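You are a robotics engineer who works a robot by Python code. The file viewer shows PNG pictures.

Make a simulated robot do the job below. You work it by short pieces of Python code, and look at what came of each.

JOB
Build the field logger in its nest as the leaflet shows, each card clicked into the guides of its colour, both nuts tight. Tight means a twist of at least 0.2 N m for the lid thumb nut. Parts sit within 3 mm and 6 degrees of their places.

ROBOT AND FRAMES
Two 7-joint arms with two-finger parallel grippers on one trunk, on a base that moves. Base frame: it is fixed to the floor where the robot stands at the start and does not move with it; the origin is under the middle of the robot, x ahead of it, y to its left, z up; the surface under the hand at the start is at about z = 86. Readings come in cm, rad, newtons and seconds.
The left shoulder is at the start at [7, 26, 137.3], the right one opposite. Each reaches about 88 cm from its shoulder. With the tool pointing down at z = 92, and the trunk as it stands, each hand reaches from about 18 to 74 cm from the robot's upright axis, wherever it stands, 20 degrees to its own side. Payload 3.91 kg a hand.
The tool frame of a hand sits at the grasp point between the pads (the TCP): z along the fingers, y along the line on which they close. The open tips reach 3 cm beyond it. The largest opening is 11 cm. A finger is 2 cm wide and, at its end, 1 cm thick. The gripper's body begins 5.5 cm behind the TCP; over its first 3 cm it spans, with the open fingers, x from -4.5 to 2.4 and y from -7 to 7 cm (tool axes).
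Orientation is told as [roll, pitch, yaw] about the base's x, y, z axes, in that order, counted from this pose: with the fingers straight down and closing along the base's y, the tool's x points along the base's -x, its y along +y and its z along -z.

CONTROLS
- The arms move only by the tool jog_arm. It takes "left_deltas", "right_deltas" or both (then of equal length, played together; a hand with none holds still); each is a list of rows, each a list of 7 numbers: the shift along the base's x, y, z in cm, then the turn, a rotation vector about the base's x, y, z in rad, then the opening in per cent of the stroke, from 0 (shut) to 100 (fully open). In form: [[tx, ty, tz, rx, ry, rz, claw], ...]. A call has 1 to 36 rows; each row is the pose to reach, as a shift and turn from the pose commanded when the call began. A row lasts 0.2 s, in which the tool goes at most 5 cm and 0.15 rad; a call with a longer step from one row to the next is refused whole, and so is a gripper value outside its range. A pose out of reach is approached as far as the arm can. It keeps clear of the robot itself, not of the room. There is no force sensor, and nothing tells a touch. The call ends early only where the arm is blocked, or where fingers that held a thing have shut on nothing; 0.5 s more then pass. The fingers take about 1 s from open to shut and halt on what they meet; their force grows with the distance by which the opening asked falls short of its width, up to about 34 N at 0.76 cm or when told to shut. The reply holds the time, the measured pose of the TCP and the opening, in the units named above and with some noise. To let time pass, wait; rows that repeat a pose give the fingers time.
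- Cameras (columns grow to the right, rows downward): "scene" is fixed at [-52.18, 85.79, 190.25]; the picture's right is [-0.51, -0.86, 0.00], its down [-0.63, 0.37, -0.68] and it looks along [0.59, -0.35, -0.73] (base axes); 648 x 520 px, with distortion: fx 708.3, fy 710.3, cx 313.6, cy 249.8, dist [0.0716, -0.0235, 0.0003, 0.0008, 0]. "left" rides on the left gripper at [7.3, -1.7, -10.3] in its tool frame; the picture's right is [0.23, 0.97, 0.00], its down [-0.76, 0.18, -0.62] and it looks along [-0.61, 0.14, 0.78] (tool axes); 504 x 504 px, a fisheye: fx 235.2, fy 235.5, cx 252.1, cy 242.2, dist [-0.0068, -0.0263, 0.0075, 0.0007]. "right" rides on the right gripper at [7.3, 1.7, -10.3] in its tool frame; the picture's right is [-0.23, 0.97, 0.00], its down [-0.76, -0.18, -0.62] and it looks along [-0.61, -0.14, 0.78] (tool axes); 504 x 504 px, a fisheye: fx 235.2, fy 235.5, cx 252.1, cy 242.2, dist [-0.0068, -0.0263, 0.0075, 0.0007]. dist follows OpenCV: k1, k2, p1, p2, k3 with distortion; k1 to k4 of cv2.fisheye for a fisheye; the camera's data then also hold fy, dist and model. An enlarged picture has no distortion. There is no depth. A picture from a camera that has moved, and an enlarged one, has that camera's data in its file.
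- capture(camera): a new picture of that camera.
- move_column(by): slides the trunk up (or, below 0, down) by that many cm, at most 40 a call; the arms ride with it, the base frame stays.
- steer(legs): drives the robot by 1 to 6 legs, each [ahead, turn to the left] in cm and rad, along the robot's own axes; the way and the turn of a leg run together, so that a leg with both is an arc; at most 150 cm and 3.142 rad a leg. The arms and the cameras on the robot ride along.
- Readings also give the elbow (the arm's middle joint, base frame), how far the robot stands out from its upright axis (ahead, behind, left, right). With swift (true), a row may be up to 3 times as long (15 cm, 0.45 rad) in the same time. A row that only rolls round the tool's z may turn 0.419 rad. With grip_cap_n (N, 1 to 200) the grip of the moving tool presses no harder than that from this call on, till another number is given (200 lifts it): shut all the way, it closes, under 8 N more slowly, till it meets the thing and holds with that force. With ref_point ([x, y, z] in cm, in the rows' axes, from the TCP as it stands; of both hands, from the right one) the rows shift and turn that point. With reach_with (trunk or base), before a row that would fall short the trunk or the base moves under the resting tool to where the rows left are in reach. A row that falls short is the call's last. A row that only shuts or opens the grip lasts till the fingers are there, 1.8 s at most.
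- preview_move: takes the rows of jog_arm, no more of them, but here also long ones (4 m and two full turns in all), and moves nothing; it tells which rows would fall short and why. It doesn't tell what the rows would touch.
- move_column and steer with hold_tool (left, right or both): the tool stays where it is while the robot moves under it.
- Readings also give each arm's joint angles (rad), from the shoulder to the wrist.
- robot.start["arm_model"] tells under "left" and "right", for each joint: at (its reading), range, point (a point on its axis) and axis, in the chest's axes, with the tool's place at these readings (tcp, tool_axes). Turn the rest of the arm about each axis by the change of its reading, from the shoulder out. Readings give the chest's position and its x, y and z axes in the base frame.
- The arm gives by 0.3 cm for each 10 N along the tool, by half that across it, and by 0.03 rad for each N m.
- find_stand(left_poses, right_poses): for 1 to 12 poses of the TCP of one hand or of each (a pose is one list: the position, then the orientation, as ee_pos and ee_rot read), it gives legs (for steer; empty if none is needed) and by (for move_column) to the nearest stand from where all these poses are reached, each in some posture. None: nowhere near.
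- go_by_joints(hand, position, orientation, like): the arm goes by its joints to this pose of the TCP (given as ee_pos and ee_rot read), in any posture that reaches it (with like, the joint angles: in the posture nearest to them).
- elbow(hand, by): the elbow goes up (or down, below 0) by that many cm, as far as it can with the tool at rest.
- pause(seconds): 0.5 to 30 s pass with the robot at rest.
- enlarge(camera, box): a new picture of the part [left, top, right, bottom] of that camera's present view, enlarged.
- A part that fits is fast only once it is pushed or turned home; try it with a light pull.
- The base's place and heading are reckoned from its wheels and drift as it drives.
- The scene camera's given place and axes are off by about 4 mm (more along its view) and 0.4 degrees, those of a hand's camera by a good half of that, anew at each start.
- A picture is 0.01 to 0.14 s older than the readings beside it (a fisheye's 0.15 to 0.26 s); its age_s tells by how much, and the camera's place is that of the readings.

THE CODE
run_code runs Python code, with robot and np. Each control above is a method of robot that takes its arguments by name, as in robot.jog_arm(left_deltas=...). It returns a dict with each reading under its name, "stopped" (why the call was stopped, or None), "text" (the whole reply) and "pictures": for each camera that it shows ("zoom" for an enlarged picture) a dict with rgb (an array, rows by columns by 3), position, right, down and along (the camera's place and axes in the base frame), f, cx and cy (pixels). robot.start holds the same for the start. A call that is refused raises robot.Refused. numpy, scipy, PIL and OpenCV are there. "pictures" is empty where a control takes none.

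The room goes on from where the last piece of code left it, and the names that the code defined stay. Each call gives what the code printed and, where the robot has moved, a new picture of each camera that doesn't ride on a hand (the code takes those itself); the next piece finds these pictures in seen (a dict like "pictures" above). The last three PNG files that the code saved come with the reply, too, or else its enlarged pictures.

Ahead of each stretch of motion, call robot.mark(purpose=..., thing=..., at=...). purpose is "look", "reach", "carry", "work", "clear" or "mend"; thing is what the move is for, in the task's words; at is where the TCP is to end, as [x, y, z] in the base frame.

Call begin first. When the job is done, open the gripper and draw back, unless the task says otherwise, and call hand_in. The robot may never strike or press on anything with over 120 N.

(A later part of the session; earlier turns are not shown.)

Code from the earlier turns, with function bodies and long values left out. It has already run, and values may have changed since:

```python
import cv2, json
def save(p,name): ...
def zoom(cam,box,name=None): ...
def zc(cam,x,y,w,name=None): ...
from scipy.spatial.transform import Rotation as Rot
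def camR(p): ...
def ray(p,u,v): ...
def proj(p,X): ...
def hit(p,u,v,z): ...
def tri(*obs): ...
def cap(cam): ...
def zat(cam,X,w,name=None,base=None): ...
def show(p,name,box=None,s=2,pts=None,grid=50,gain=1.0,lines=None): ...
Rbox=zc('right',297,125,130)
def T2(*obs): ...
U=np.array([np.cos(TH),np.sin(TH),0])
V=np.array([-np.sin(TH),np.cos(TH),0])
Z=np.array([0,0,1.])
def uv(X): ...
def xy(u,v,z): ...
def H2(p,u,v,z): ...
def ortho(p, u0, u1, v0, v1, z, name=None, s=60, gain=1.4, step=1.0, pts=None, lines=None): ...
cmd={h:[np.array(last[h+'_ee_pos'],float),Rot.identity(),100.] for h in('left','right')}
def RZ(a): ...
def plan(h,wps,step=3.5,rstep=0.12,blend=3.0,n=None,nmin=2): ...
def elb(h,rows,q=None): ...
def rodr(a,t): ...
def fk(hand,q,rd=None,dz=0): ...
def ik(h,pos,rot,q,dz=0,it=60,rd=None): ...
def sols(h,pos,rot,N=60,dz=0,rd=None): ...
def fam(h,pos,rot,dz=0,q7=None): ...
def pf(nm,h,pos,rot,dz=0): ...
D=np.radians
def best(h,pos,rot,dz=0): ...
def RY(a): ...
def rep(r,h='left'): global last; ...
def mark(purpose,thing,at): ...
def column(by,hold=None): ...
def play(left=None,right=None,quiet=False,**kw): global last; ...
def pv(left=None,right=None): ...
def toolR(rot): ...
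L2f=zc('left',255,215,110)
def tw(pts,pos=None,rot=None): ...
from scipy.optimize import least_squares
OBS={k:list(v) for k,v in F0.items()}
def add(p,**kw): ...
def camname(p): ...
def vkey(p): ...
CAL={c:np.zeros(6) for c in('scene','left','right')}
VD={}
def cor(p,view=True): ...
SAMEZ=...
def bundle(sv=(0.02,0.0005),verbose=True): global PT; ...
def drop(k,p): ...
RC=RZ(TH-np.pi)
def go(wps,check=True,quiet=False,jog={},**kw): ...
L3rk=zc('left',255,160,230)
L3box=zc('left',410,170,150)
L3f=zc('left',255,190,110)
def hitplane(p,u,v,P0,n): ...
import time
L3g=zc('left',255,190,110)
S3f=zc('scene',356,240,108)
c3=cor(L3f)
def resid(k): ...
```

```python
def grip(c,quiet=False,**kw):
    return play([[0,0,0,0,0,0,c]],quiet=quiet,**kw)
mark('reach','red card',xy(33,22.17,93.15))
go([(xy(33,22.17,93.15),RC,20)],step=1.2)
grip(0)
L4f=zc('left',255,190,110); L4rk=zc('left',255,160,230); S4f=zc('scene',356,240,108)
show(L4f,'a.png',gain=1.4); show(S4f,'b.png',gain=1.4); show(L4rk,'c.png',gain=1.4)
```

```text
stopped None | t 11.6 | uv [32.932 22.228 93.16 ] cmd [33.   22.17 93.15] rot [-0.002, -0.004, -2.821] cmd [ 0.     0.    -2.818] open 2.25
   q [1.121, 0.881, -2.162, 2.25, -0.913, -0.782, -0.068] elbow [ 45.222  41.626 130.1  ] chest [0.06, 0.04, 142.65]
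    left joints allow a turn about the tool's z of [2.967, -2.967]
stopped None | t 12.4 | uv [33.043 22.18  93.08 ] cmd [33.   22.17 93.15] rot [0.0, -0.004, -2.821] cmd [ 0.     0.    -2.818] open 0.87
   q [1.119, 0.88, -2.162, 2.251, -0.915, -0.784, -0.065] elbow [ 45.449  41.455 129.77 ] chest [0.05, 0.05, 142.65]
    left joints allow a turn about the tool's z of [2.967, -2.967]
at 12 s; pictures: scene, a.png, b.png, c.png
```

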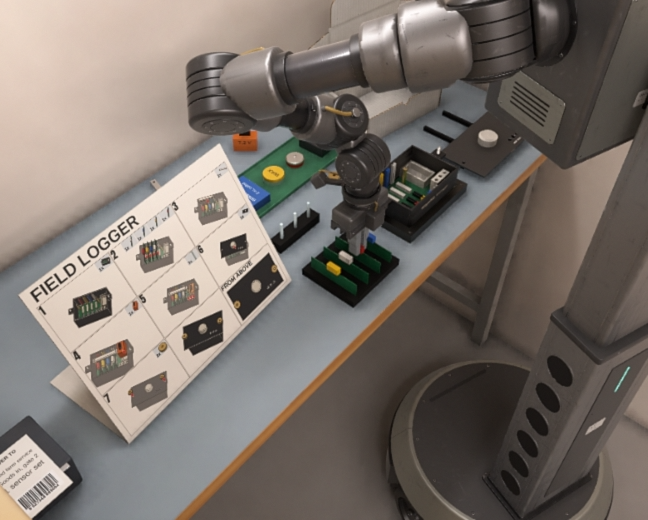

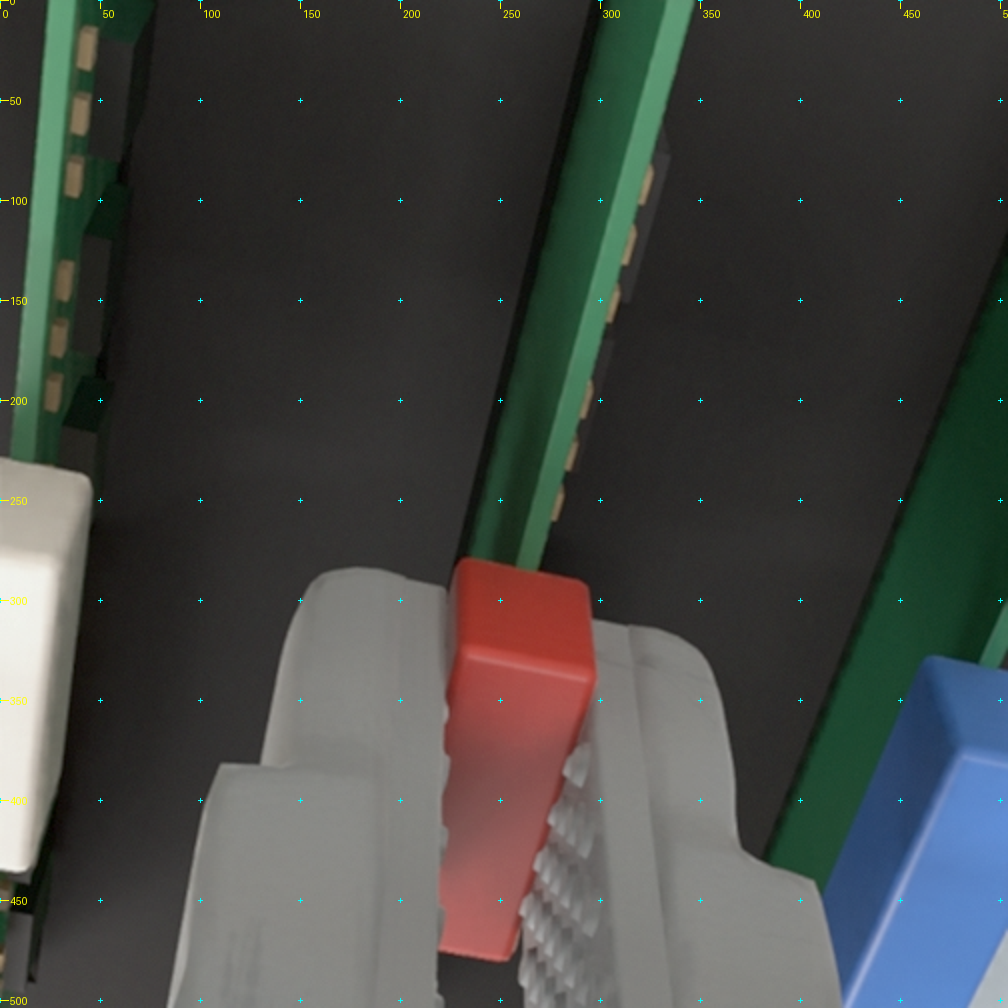

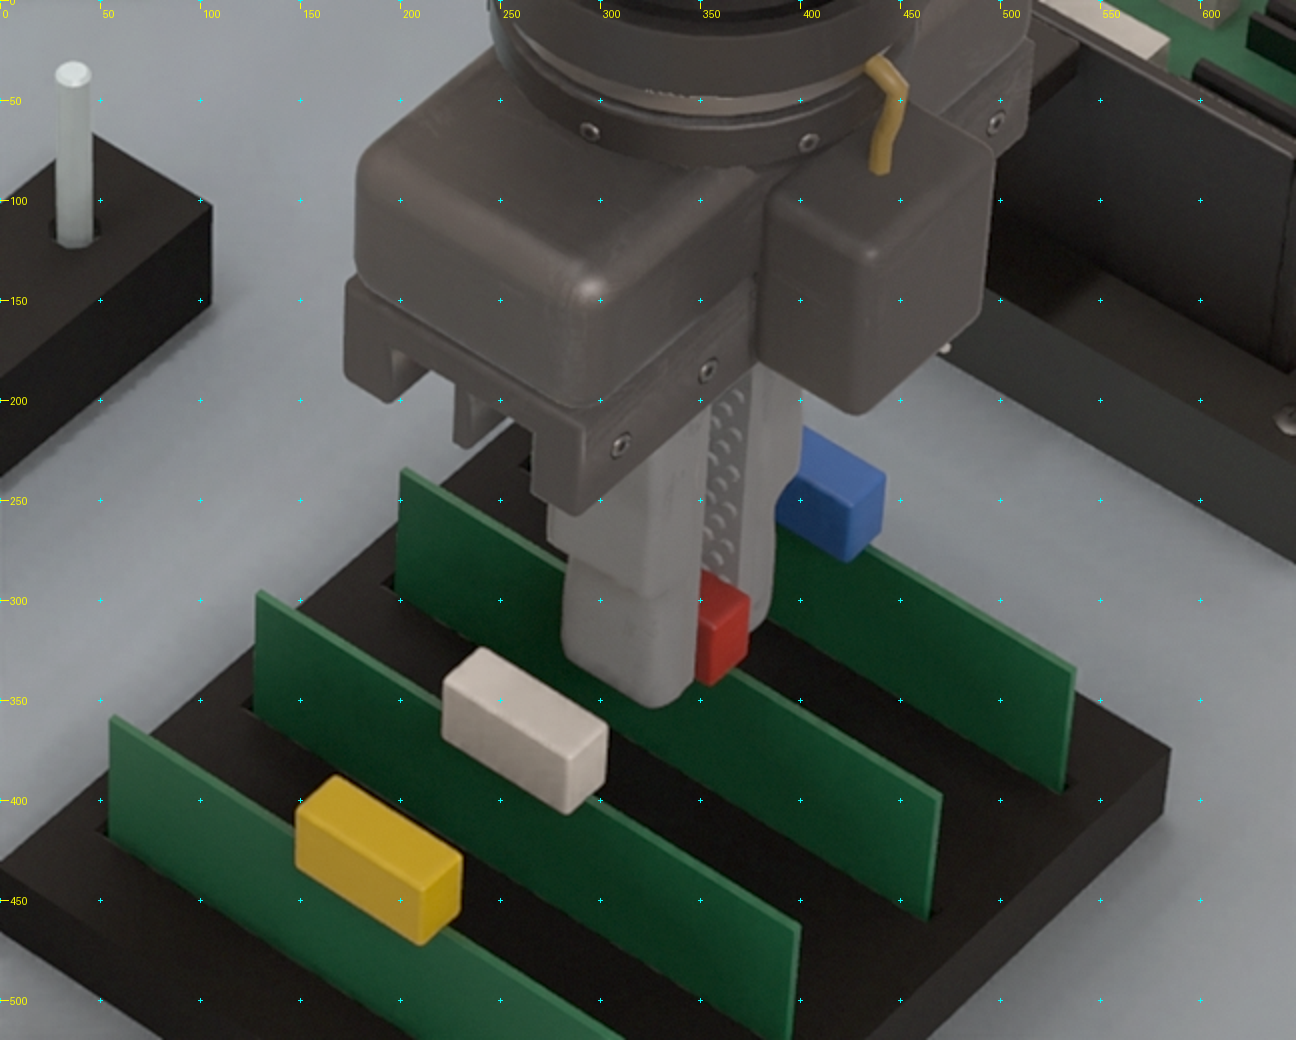

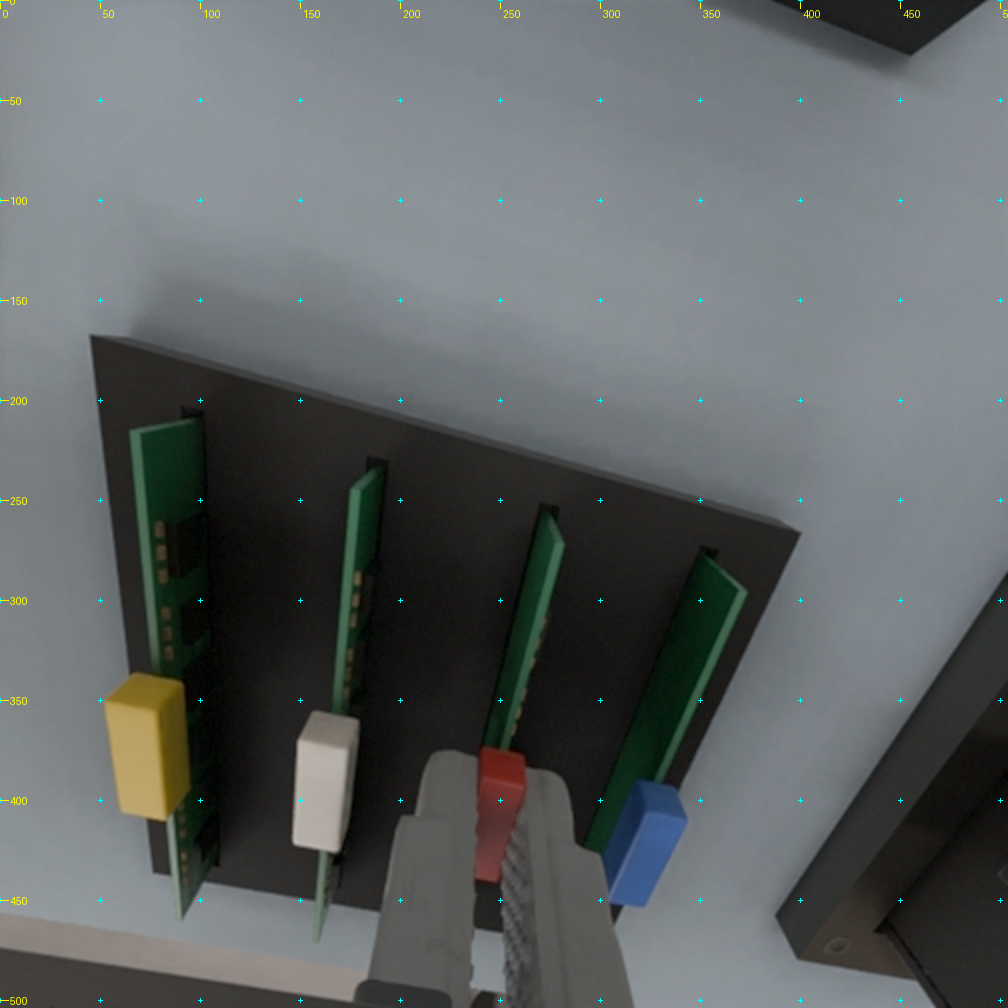

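```python
cR=cor(Rbox)
G={'r':[(680,716),(660,727),(573,378),(550,392)],'y':[(618,752),(598,765),(501,427),(478,442)],'b':[(557,787),(538,799),(433,475),(411,490)],'w':[(498,822),(480,833),(368,520),(347,536)]}
for k,g in G.items():
    P=np.array([uv(H2(cR,*a,92.5)) for a in g]); print(k,P[:2].mean(0),P[2:].mean(0),P.mean(0))
    if k=='r': vr=P.mean(0)[1]
mark('carry','red card',xy(36.07,vr,94))
go([(xy(33,22.17,99.6),RC),(xy(35,16.5,102.3),RC),(xy(36.07,vr,102.3),RC),(xy(36.07,vr,100.3),RC)],step=2.5,blend=1.5)
L5=cap('left'); L5a=zc('left',255,150,130); L5b=zc('left',300,160,230); S5=zc('scene',400,180,108)
show(L5a,'a.png',gain=1.5); show(L5b,'b.png',gain=1.5); show(S5,'c.png',gain=1.5)
```

```text
r [41.314  6.169 92.5  ] [30.77   6.163 92.5  ] [36.042  6.166 92.5  ]
y [41.355  4.004 92.5  ] [30.752  3.966 92.5  ] [36.054  3.985 92.5  ]
b [41.345  1.828 92.5  ] [30.772  1.801 92.5  ] [36.058  1.814 92.5  ]
w [41.372 -0.37  92.5  ] [30.782 -0.356 92.5  ] [36.077 -0.363 92.5  ]
stopped None | t 15.3 | uv [ 36.012   6.037 100.24 ] cmd [ 36.07    6.166 100.3  ] rot [0.002, 0.002, -2.821] cmd [ 0.     0.    -2.818] open 0.87
   q [1.396, 0.363, -2.087, 2.251, -1.201, -0.489, 0.59] elbow [ 51.977  21.333 135.18 ] chest [0.05, 0.04, 142.66]
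    left joints allow a turn about the tool's z of [3.491, -2.443]
at 15 s; pictures: scene, a.png, b.png, c.png
```

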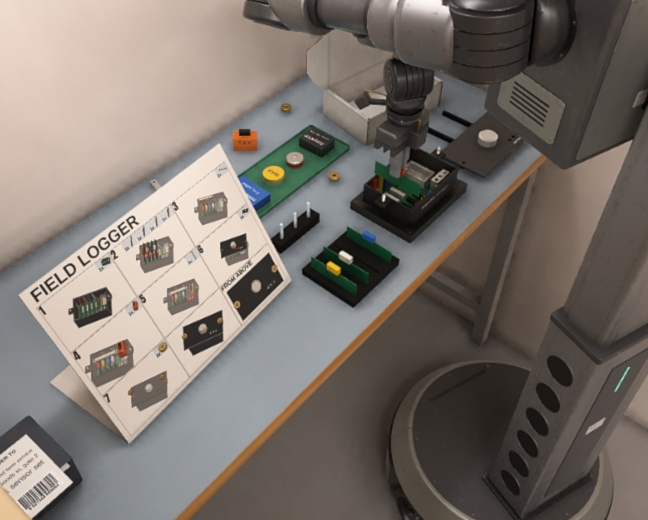

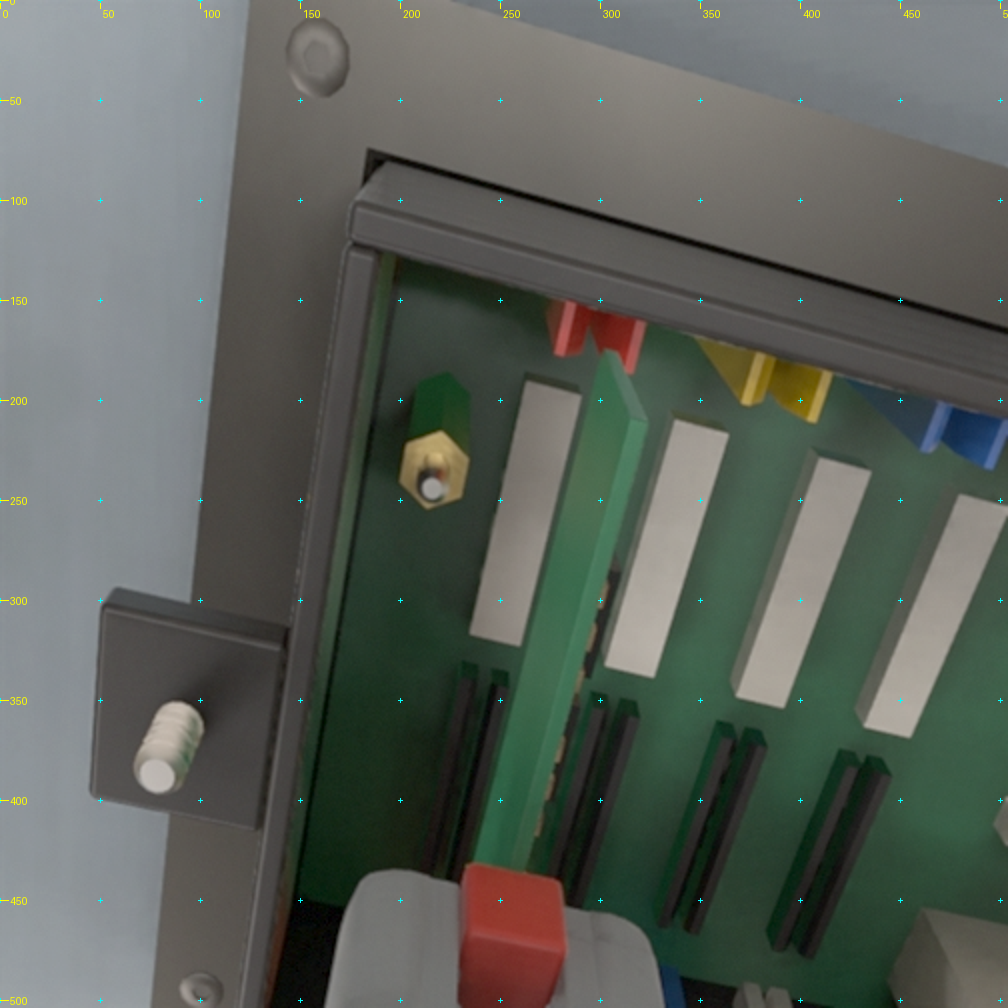

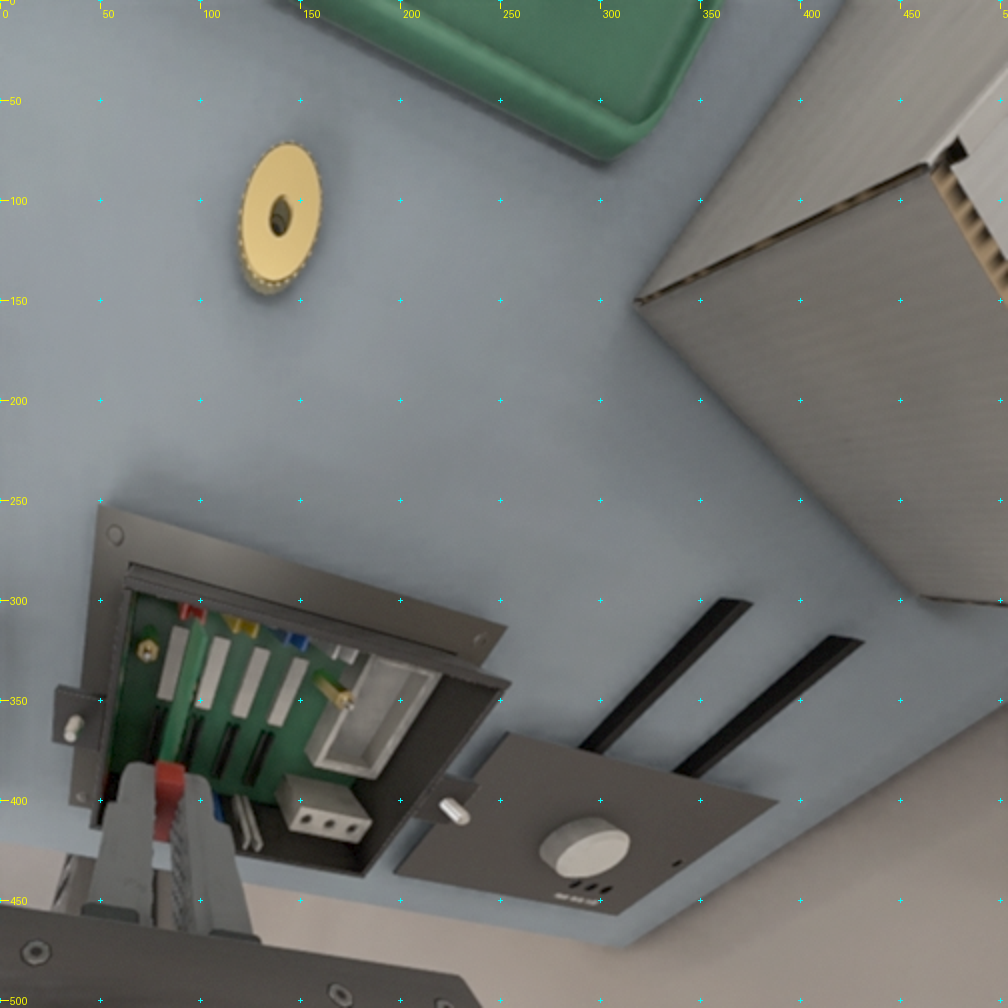

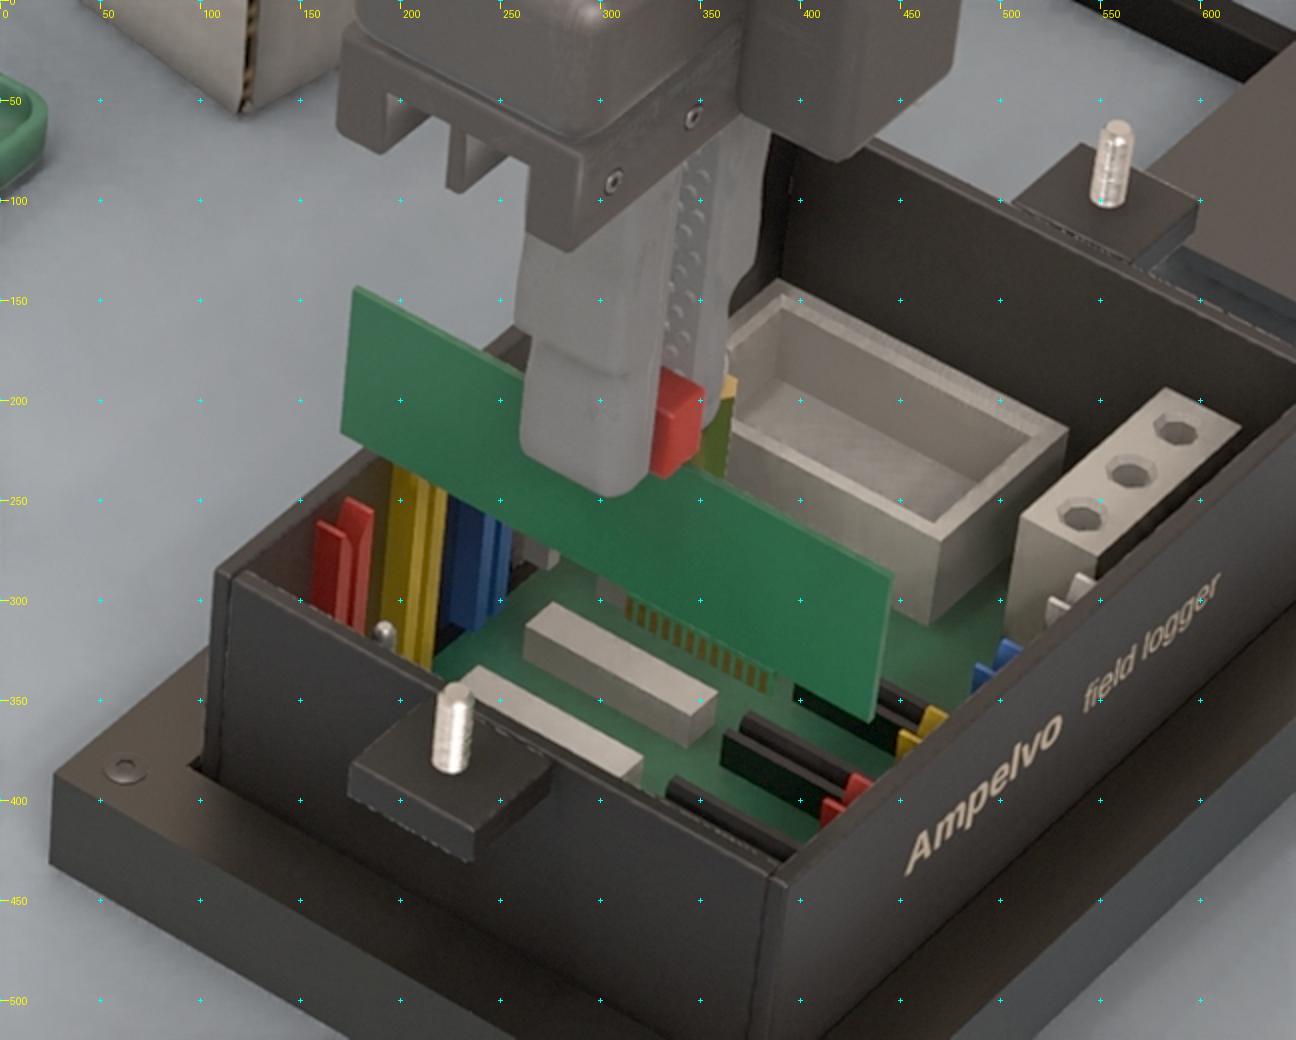

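```python
import inspect
def bundle(sv=(0.07,0.002),verbose=False):
    global PT
    names=[k for k in OBS if len(OBS[k])>=2]; cams=list(CAL); views=[]; rows=[]
    for i,k in enumerate(names):
        for p,u,v in OBS[k]:
            vk=vkey(p)
            if vk not in views: views.append(vk)
            o,d=ray(p,(u+.5)/2-.5,(v+.5)/2-.5); Rm=camR(p); dc=Rm.T@d
            e1=np.cross(dc,[0,1,0]); e1/=np.linalg.norm(e1); e2=np.cross(dc,e1)
            rows.append((i,cams.index(camname(p)),views.index(vk),o,Rm,e1,e2,k,dc[2]**1.5/(2*p['f'])))
    I,Cc,Vv=[np.array([r[j] for r in rows]) for j in range(3)]; O,RM,E1,E2=[np.array([r[j] for r in rows]) for j in range(3,7)]
    X0=np.array([PT[k] if k in PT else T2(*[(cor(p),u,v) for p,u,v in OBS[k]])[0] for k in names]); nv=len(views)
    sig=np.hypot(0.015,1.5*np.array([r[8] for r in rows])*np.linalg.norm(X0[I]-O,axis=1))[:,None]
    sc=np.array([[.4,.4,.8,.007,.007,.007],[.2,.2,.4,.004,.004,.004],[.2,.2,.4,.004,.004,.004]])
    gi=[[names.index(k) for k in g] for g in SAMEZ]; di=[(names.index(a),names.index(b),d) for a,b,d in DIST]
    def f(x,raw=False):
        C=x[:18].reshape(3,6); W=x[18:18+6*nv].reshape(nv,6); X=x[18+6*nv:].reshape(-1,3); y=C[Cc]+W[Vv]
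        c=np.einsum('nij,ni->nj',RM,X[I]-O)-y[:,:3]; c=Rot.from_rotvec(-y[:,3:]).apply(c)
        r=np.c_[(c*E1).sum(1),(c*E2).sum(1)]/sig
        if raw: return r
        r=r/(1+(r/2.5)**2)**0.25
        zz=[(X[g,2]-X[g,2].mean())/0.02 for g in gi]
        return np.r_[r.ravel(),(C/sc).ravel(),(W/np.repeat(sv,3)).ravel(),np.concatenate(zz),[(np.linalg.norm(X[a]-X[b])-d)/0.04 for a,b,d in di]]
    x=least_squares(f,np.r_[np.concatenate([CAL[c] for c in cams]),np.concatenate([VD.get(v,np.zeros(6)) for v in views]),X0.ravel()],x_scale='jac',max_nfev=25).x
    for i,c in enumerate(cams): CAL[c]=x[6*i:6*i+6]
    for i,vk in enumerate(views): VD[vk]=x[18+6*i:24+6*i]
    PT=dict(zip(names,x[18+6*nv:].reshape(-1,3)))
    res=np.linalg.norm(f(x,True),axis=1)
    print('rms(sig)',np.sqrt((res**2).mean()),'bad',[(rows[i][7],cams[rows[i][1]],rows[i][2],round(float(res[i]),1)) for i in np.where(res>3)[0]])
    for c in cams: print(c,CAL[c][:3],CAL[c][3:]*1000)
    if verbose:
        for vk in views: print(np.array(vk[:3]),VD[vk][:3],VD[vk][3:]*1000)
        print('; '.join('%s %s'%(k,np.round(uv(PT[k]),2)) for k in names))
DIST=[('p1','p3',8.0),('bF','yF',10.8),('bN','yN',10.8)]
OBS.pop('fc');OBS.pop('fb')
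add(L4rk,yF=(136,431),yN=(181,918),wF=(356,489),wN=(317,942),bF=(743,593))
add(L5a,sFL=(318,57),studL=(157,775),postL=(432,488),sNL=(201,991),cFL=(351,200),kwNL=(864,727),grL=(561,356),grR=(629,372),c5t=(639,421),c5b=(610,350))
add(L5b,n1=(281,215),sFR=(479,638),cFR=(511,682),cNR=(363,877),studR=(462,817),h1=(306,819),h2=(330,824),h3=(353,829),postR=(349,705),crNL=(316,764),crNR=(376,779))
add(S5,grL=(346,535),grR=(372,511),c5t=(356,287),c5b=(343,432),studL=(457,690),studR=(1120,128),postL=(386,626),sFL=(125,768),h1=(1082,515),h2=(1131,472),h3=(1178,431))
bundle(verbose=True)
cS=cor(S5)
print('near top',uv(H2(cS,892,576,PT['c5t'][2])),'near bottom',uv(H2(cS,872,721,PT['c5b'][2])))
for a in((627,617),(768,696),(892,576),(872,721)): print(uv(hitplane(cS,*a,PT['c5b'],V)))
c=cor(L5a); zg=PT['grL'][2]
for a in((561,356),(629,372),(748,405),(814,421),(927,451),(990,468)): print('guide',uv(H2(c,*a,zg)))
```

```text
rms(sig) 1.0047665589063566 bad [('studL', 'left', 5, 3.2)]
scene [-0.328 -0.122  0.431] [-2.398 -0.439 -0.367]
left [-0.055 -0.265  0.062] [-3.207 -0.782 -4.102]
right [-0.141  0.2   -0.253] [-5.37   2.766  3.08 ]
[-52.18  85.79 190.25] [-0.01  -0.004  0.003] [-0.196 -0.036 -0.03 ]
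[ 24.08   5.1  132.92] [-0.017  0.024 -0.008] [-1.342  0.691  0.77 ]
[ 28.44  50.41 126.7 ] [ 0.001 -0.019  0.009] [-0.492 -0.131 -0.262]
[ 36.37  34.12 115.4 ] [ 0.06  -0.081  0.15 ] [ 0.465 -0.411 -1.199]
[ 29.89  39.46 130.33] [ 0.002  0.012 -0.03 ] [ 0.234  0.412 -0.355]
[ 30.79  35.52 106.48] [-0.017  0.109 -0.002] [-0.371 -0.135 -0.729]
[ 38.59  21.26 110.61] [-0.034  0.046 -0.066] [-1.228  0.813  1.737]
[ 30.59  35.32 103.48] [-0.019 -0.099 -0.059] [ 0.59  -0.744 -0.217]
studL [35.94 10.19 94.35]; studR [35.97 -9.22 94.34]; postL [39.23  7.58 92.07]; postR [39.26 -2.1  92.07]; h1 [32.39 -3.51 91.15]; h2 [32.39 -5.01 91.15]; h3 [32.39 -6.5  91.15]; sNL [29.04  9.87 88.19]; sNR [29.13 -8.97 88.18]; sFL [42.84  9.9  88.18]; sFR [42.93 -8.93 88.19]; cNL [30.03  8.96 92.74]; cNR [30.06 -7.98 92.74]; cFL [41.88  8.97 92.75]; cFR [41.91 -7.96 92.74]; bN [27.46 18.53 90.27]; bF [38.39 18.57 90.27]; rN [27.43 22.13 90.28]; rF [38.39 22.17 90.27]; wN [27.43 25.73 90.28]; wF [38.38 25.76 90.28]; yN [27.43 29.32 90.27]; yF [38.37 29.36 90.27]; bT [32.92 18.59 91.53]; rT [32.87 22.11 91.53]; wT [32.93 25.76 91.53]; yT [32.93 29.35 91.52]; p1 [47.39 20.01 92.02]; p2 [47.37 24.01 92.02]; p3 [47.37 28.01 92.02]; n1 [52.21  5.94 87.34]; crNL [35.   -3.39 89.19]; crNR [34.97 -7.34 89.19]; blFL [33.19 -2.82 91.17]; blFR [33.17 -7.28 91.16]; blNL [31.59 -2.81 91.16]; blNR [31.55 -7.28 91.17]; kwNL [36.33 -0.15 87.9 ]; crFL [41.34 -3.32 89.18]; crFR [41.27 -7.26 89.18]; fa [ 38.88  17.38 102.02]; grL [40.97  6.45 92.37]; grR [40.99  5.67 92.39]; c5t [41.38  6.14 97.47]; c5b [41.4   6.15 94.26]
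near top [30.414  6.216 97.468] near bottom [30.406  6.189 94.262]
[35.351  6.155 93.608]
[32.445  6.155 93.565]
[30.449  6.155 97.405]
[30.425  6.155 94.226]
guide [40.969  6.455 92.375]
guide [40.989  5.665 92.375]
guide [40.977  4.241 92.375]
guide [40.993  3.443 92.375]
guide [40.995  2.042 92.375]
guide [40.993  1.244 92.375]
at 15 s; pictures: none, as the robot has not moved
```

```python
mark('work','red card',xy(36.12,6.07,93.7))
go([(xy(36.12,6.07,99.3),RC),(xy(36.12,6.07,93.8),RC)],step=0.9,blend=0.5)
def look(tag=None,ls=(255,150,130),ss=(400,190,108),gain=1.5):
    global La,Sa
    La=zc('left',*ls); Sa=zc('scene',*ss); show(La,'a.png',gain=gain); show(Sa,'b.png',gain=gain)
look()
```

```text
stopped None | t 17.5 | uv [35.531  5.893 95.26 ] cmd [36.12  6.07 93.8 ] rot [0.001, -0.003, -2.823] cmd [ 0.     0.    -2.818] open 0.88
   q [1.283, 0.365, -2.124, 2.103, -1.114, -0.553, 0.429] elbow [ 51.02   22.002 130.9  ] chest [-0.37, -0.21, 142.91]
    left joints allow a turn about the tool's z of [3.491, -2.618]
at 18 s; pictures: scene, a.png, b.png
```

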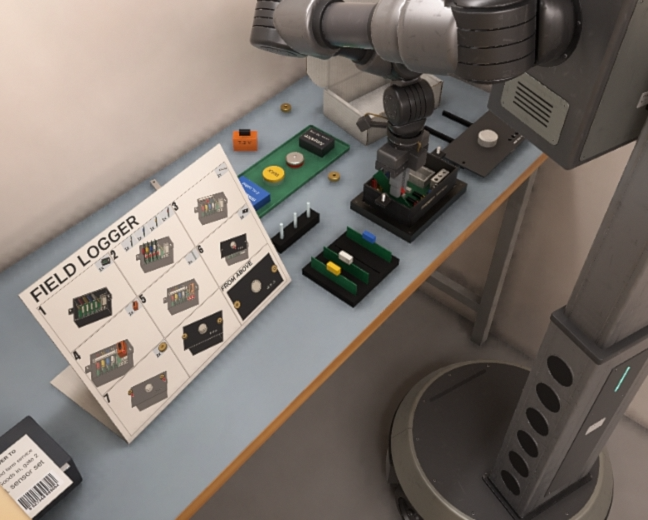

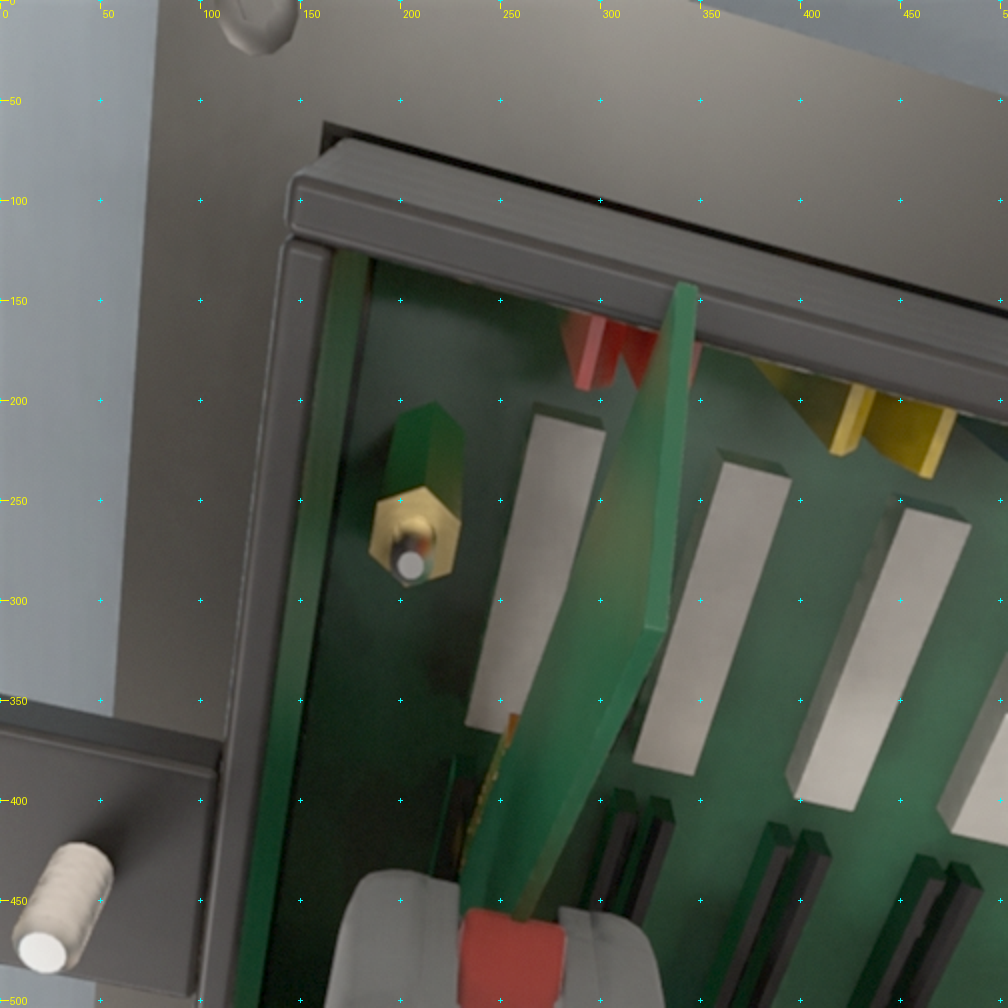

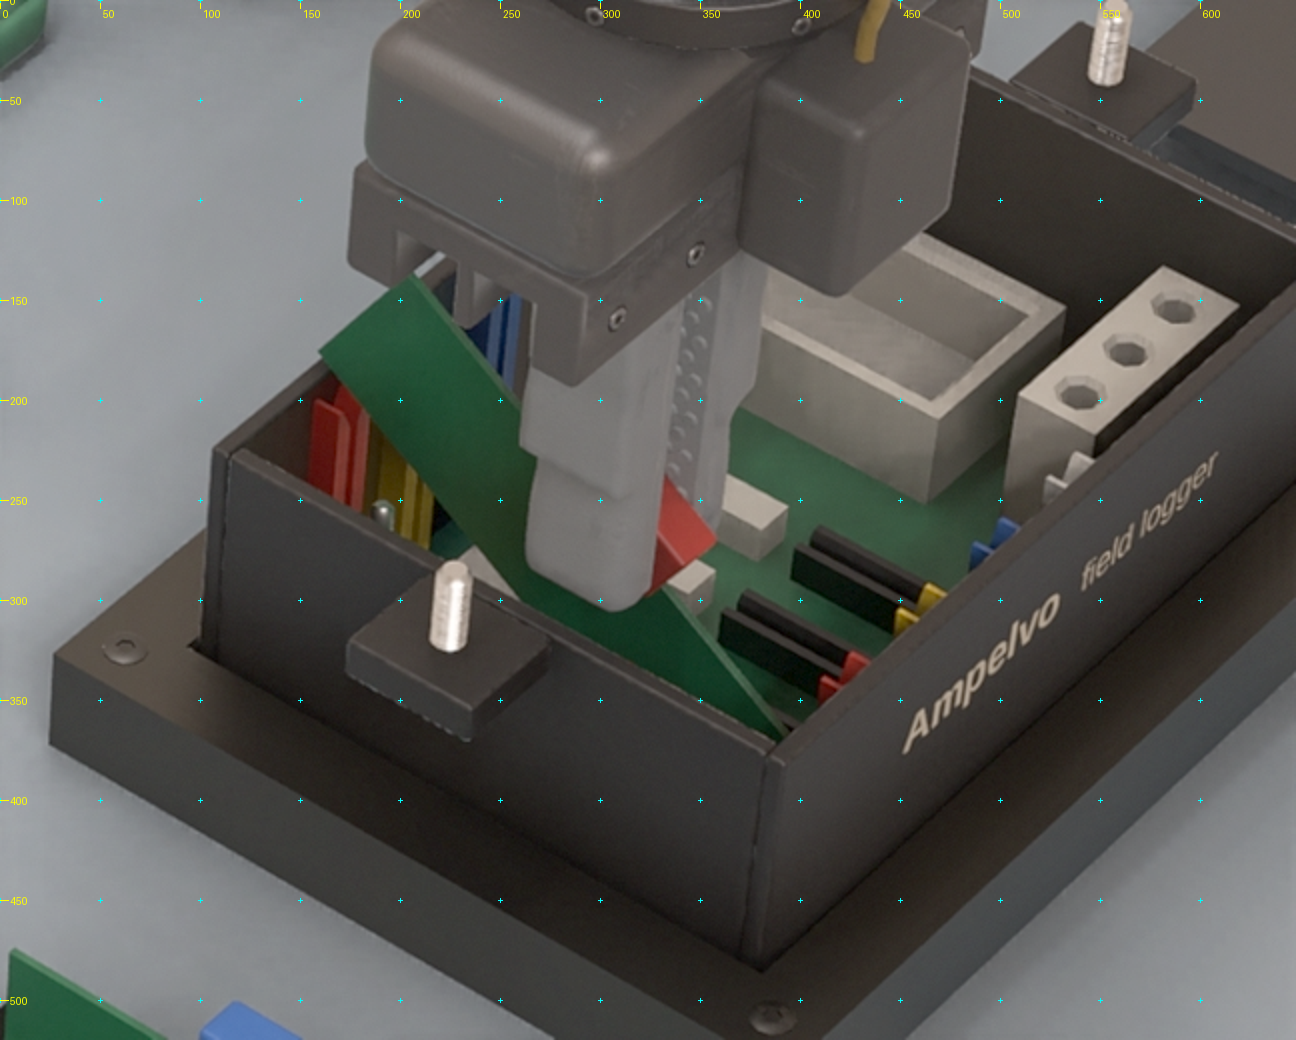

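```python
mark('mend','red card',xy(36.0,6.07,102))
go([(xy(35.95,6.07,96),RC),(xy(36.0,6.07,102),RC)],step=1.5,blend=0.5)
look(ss=(400,175,108)); L6,S6=La,Sa
```

```text
stopped None | t 19.4 | uv [ 35.974   6.208 101.96 ] cmd [ 36.     6.07 102.  ] rot [0.005, 0.001, -2.817] cmd [ 0.     0.    -2.818] open 0.87
   q [1.433, 0.36, -2.072, 2.295, -1.225, -0.459, 0.639] elbow [ 52.103  21.206 136.53 ] chest [-0.01, 0.12, 142.95]
    left joints allow a turn about the tool's z of [3.491, -2.269]
at 19 s; pictures: scene, a.png, b.png
```

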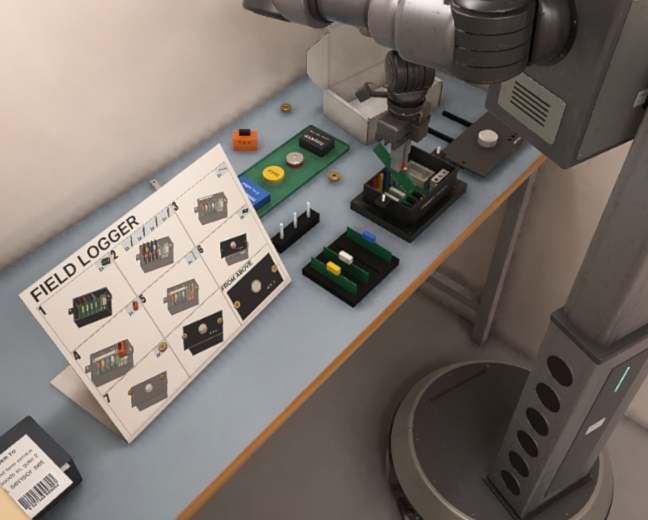

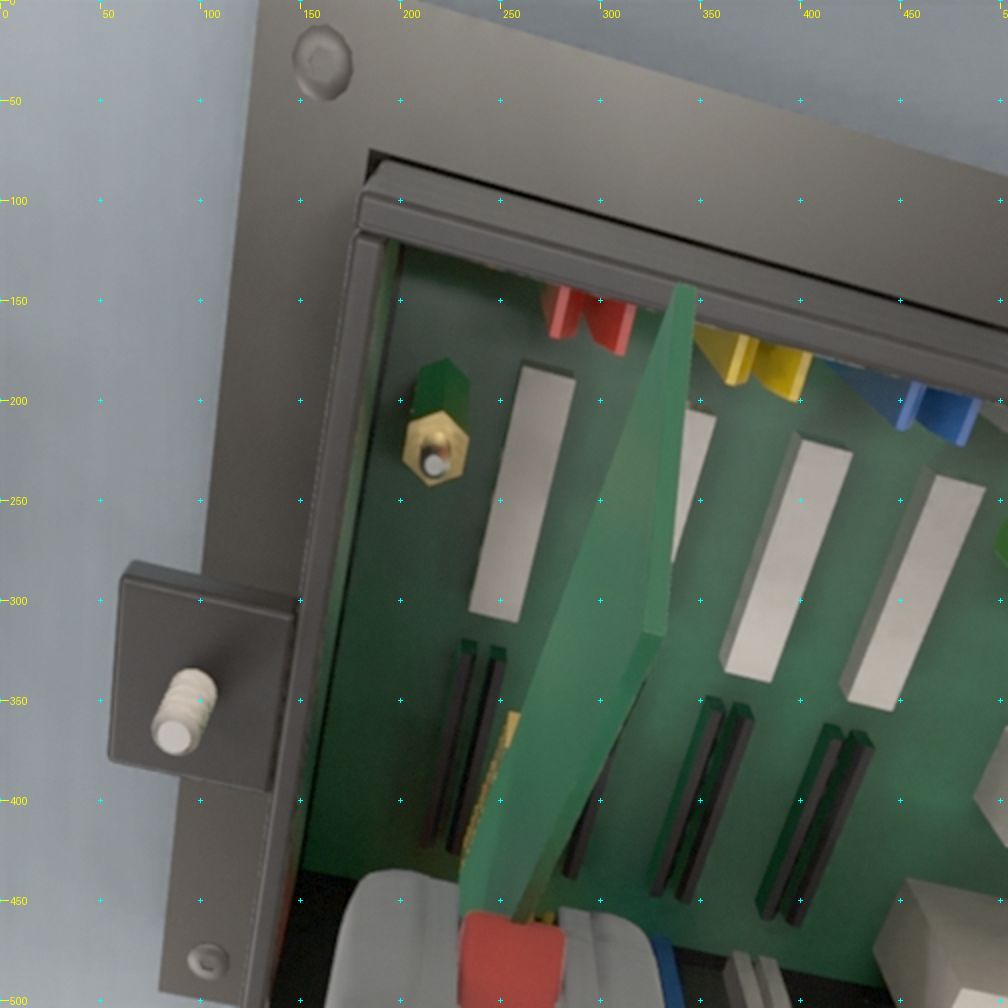

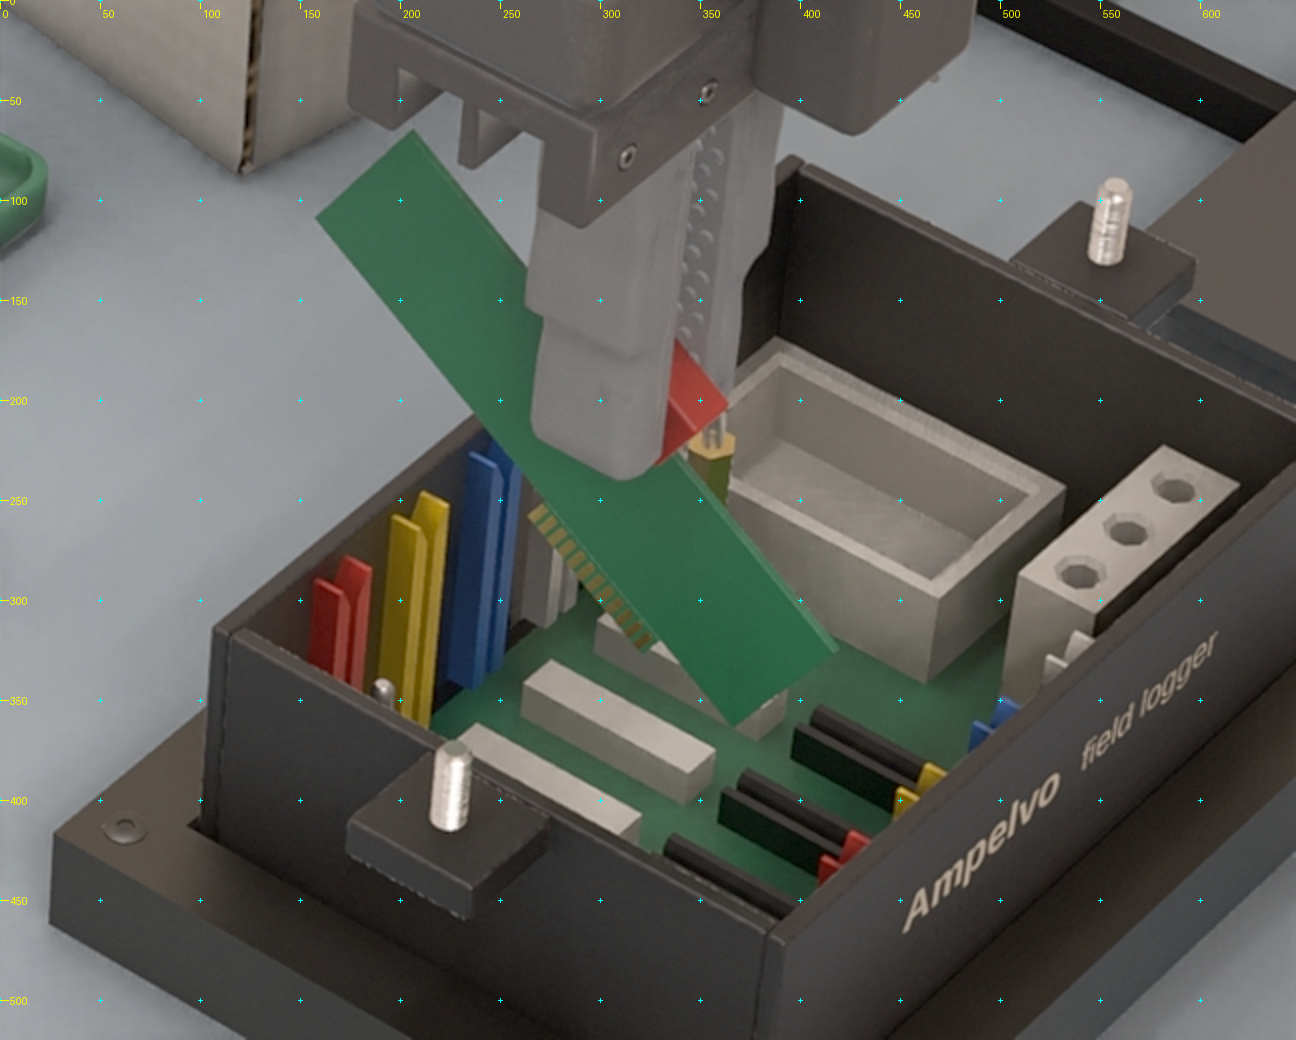

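```python
BOX={k:v.copy() for k,v in PT.items()}
def moved(c,x):
    q=dict(c); Rm=camR(c); q['position']=c['position']+Rm@x[:3]; q['right'],q['down'],q['along']=(Rm@Rot.from_rotvec(x[3:]).as_matrix()).T; return q
def pnp(p,more=(),sp=0.15,sr=0.003,**kw):
    c=cor(p); sets=[(c,kw)]+[(cor(q),k) for q,k in more]
    if camname(p)=='scene': sr=0.0002
    def f(x): return np.r_[np.concatenate([((proj(moved(cc,x),[BOX[k] for k in kk])+.5)*2-.5-np.array(list(kk.values()))).ravel()/1.5 for cc,kk in sets]),x[:3]/sp,x[3:]/sr]
    x=least_squares(f,np.zeros(6),x_scale=[.1]*3+[.003]*3).x
    print('pnp',camname(p),'shift uv',uv(camR(c)@x[:3]),'rot',uv(camR(c)@x[3:])*1000,'res',np.round(f(x)[:-6]*1.5,1))
    return moved(c,x) if not more else [moved(cc,x) for cc,kk in sets]
cl=pnp(L6,studL=(175,736),postL=(436,465),cFL=(360,190),kwNL=(848,701),grL=(556,337),grR=(620,354))
cs=pnp(S6,studL=(455,748),studR=(1117,185),postL=(383,684),h1=(1080,573),h2=(1129,530),h3=(1176,488),grL=(343,593),grR=(369,569))
t,e=T2((cl,654,632),(cs,413,131)); b,e2=T2((cl,685,285),(cs,317,216)); print(uv(t),e,uv(b),e2)
nt=hitplane(cs,838,650,b,V); nb=hitplane(cs,735,724,b,V); print(uv(nt),uv(nb))
ang=np.arctan2((t-nt+b-nb)[2],(t-nt+b-nb)@U); print('tilt',np.degrees(ang),np.linalg.norm(t-nt),np.linalg.norm(b-nb))
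c=cor(L5a)
for a in((400,258),(700,333),(1000,413),(351,200),(700,288)): print('far wall',uv(H2(c,*a,92.74)))
for a in((618,340),(400,485),(200,620),(613,328)): print('near wall',uv(H2(cor(Rbox),*a,92.74)))
show(L5a,'a.png',box=(200,90,400,250),s=5,gain=1.6,grid=20,lines=[[xy(41.55,9,92.74),xy(41.55,-8,92.74)]])
```

```text
pnp left shift uv [ 0.078  0.101 -0.403] rot [-1.276 -1.779 -2.622] res [-1.3 -2.6 -1.1 -0.4  0.2  2.2  0.7 -0.3  0.8  1.3  0.7 -1. ]
pnp scene shift uv [-0.022 -0.042 -0.067] rot [-0.008  0.007 -0.001] res [-0.7  1.8 -0.1  1.   0.2 -0.  -0.1 -0.4 -1.  -0.6  0.  -0.7  0.5 -0.4  1.2 -0.6]
[ 40.684   6.132 102.297] [0.092 0.092] [42.384  6.185 99.686] [0.059 0.059]
[31.34   6.185 96.542] [33.087  6.185 93.865]
tilt 31.838584194894636 10.97447460334851 10.968859370883704
far wall [41.514  8.386 92.74 ]
far wall [41.575  5.067 92.74 ]
far wall [41.593  1.524 92.74 ]
far wall [41.898  8.979 92.74 ]
far wall [41.974  5.201 92.74 ]
near wall [30.488  7.664 92.74 ]
near wall [30.317  1.047 92.74 ]
near wall [30.186 -5.879 92.74 ]
near wall [30.162  7.629 92.74 ]
at 19 s; pictures: a.png
```

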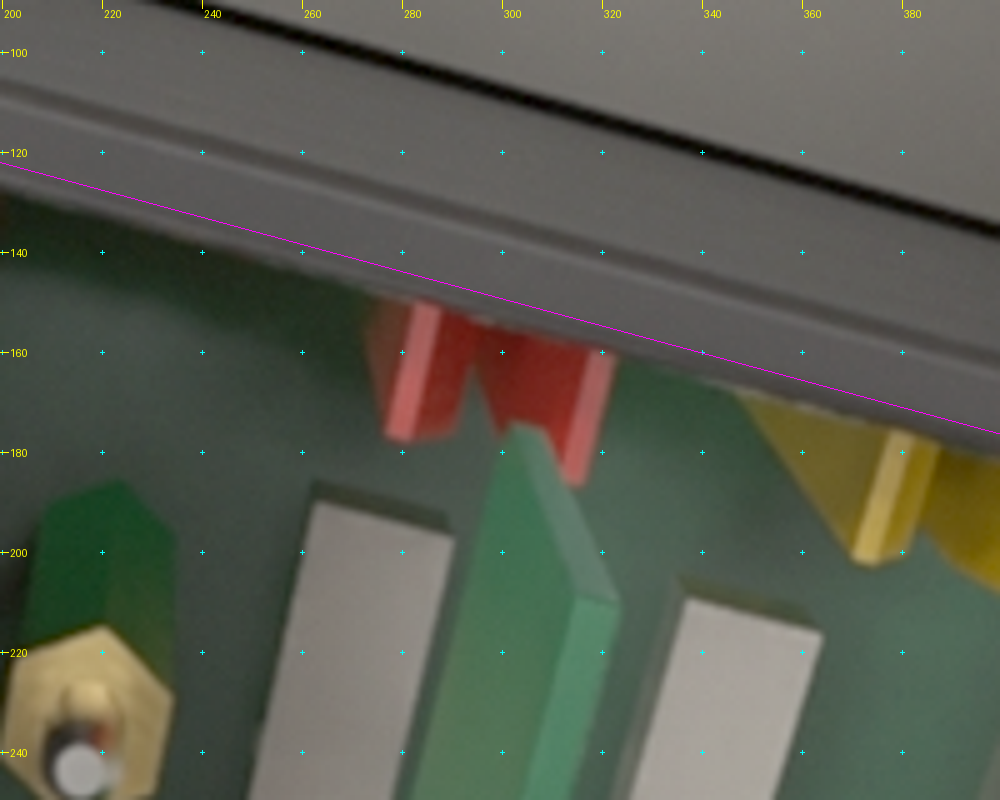

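```python
def rel(Xa,Xb,rv=(0,0,0),base=None):
    p,r=(cmd['left'][0],cmd['left'][1]) if base is None else base[:2]
    dR=Rot.from_rotvec(rv); return (Xb+dR.apply(p-Xa),dR*r)
cc=(t+b+nt+nb)/4
dth=ang-D(2.6)
w1=rel(cc,xy(36.2,6.1,97),V*dth*0.8); w2=rel(cc,xy(36.0,6.06,95.1),V*dth)
mark('mend','red card',w2[0])
go([w1,w2],step=2.5,rstep=0.1)
look(ls=(255,170,150),ss=(400,185,108)); L7,S7=La,Sa
```

```text
stopped None | t 21.1 | uv [37.096  5.969 98.95 ] cmd [37.144  5.958 98.932] rot [-0.001, -0.511, -2.817] cmd [ 0.    -0.51  -2.818] open 0.87
   q [1.349, 0.496, -2.014, 1.874, -1.049, 0.166, 0.087] elbow [ 51.542  26.605 133.7  ] chest [0.07, -0.01, 142.76]
    left joints allow a turn about the tool's z of [3.142, -2.967]
at 21 s; pictures: scene, a.png, b.png
```

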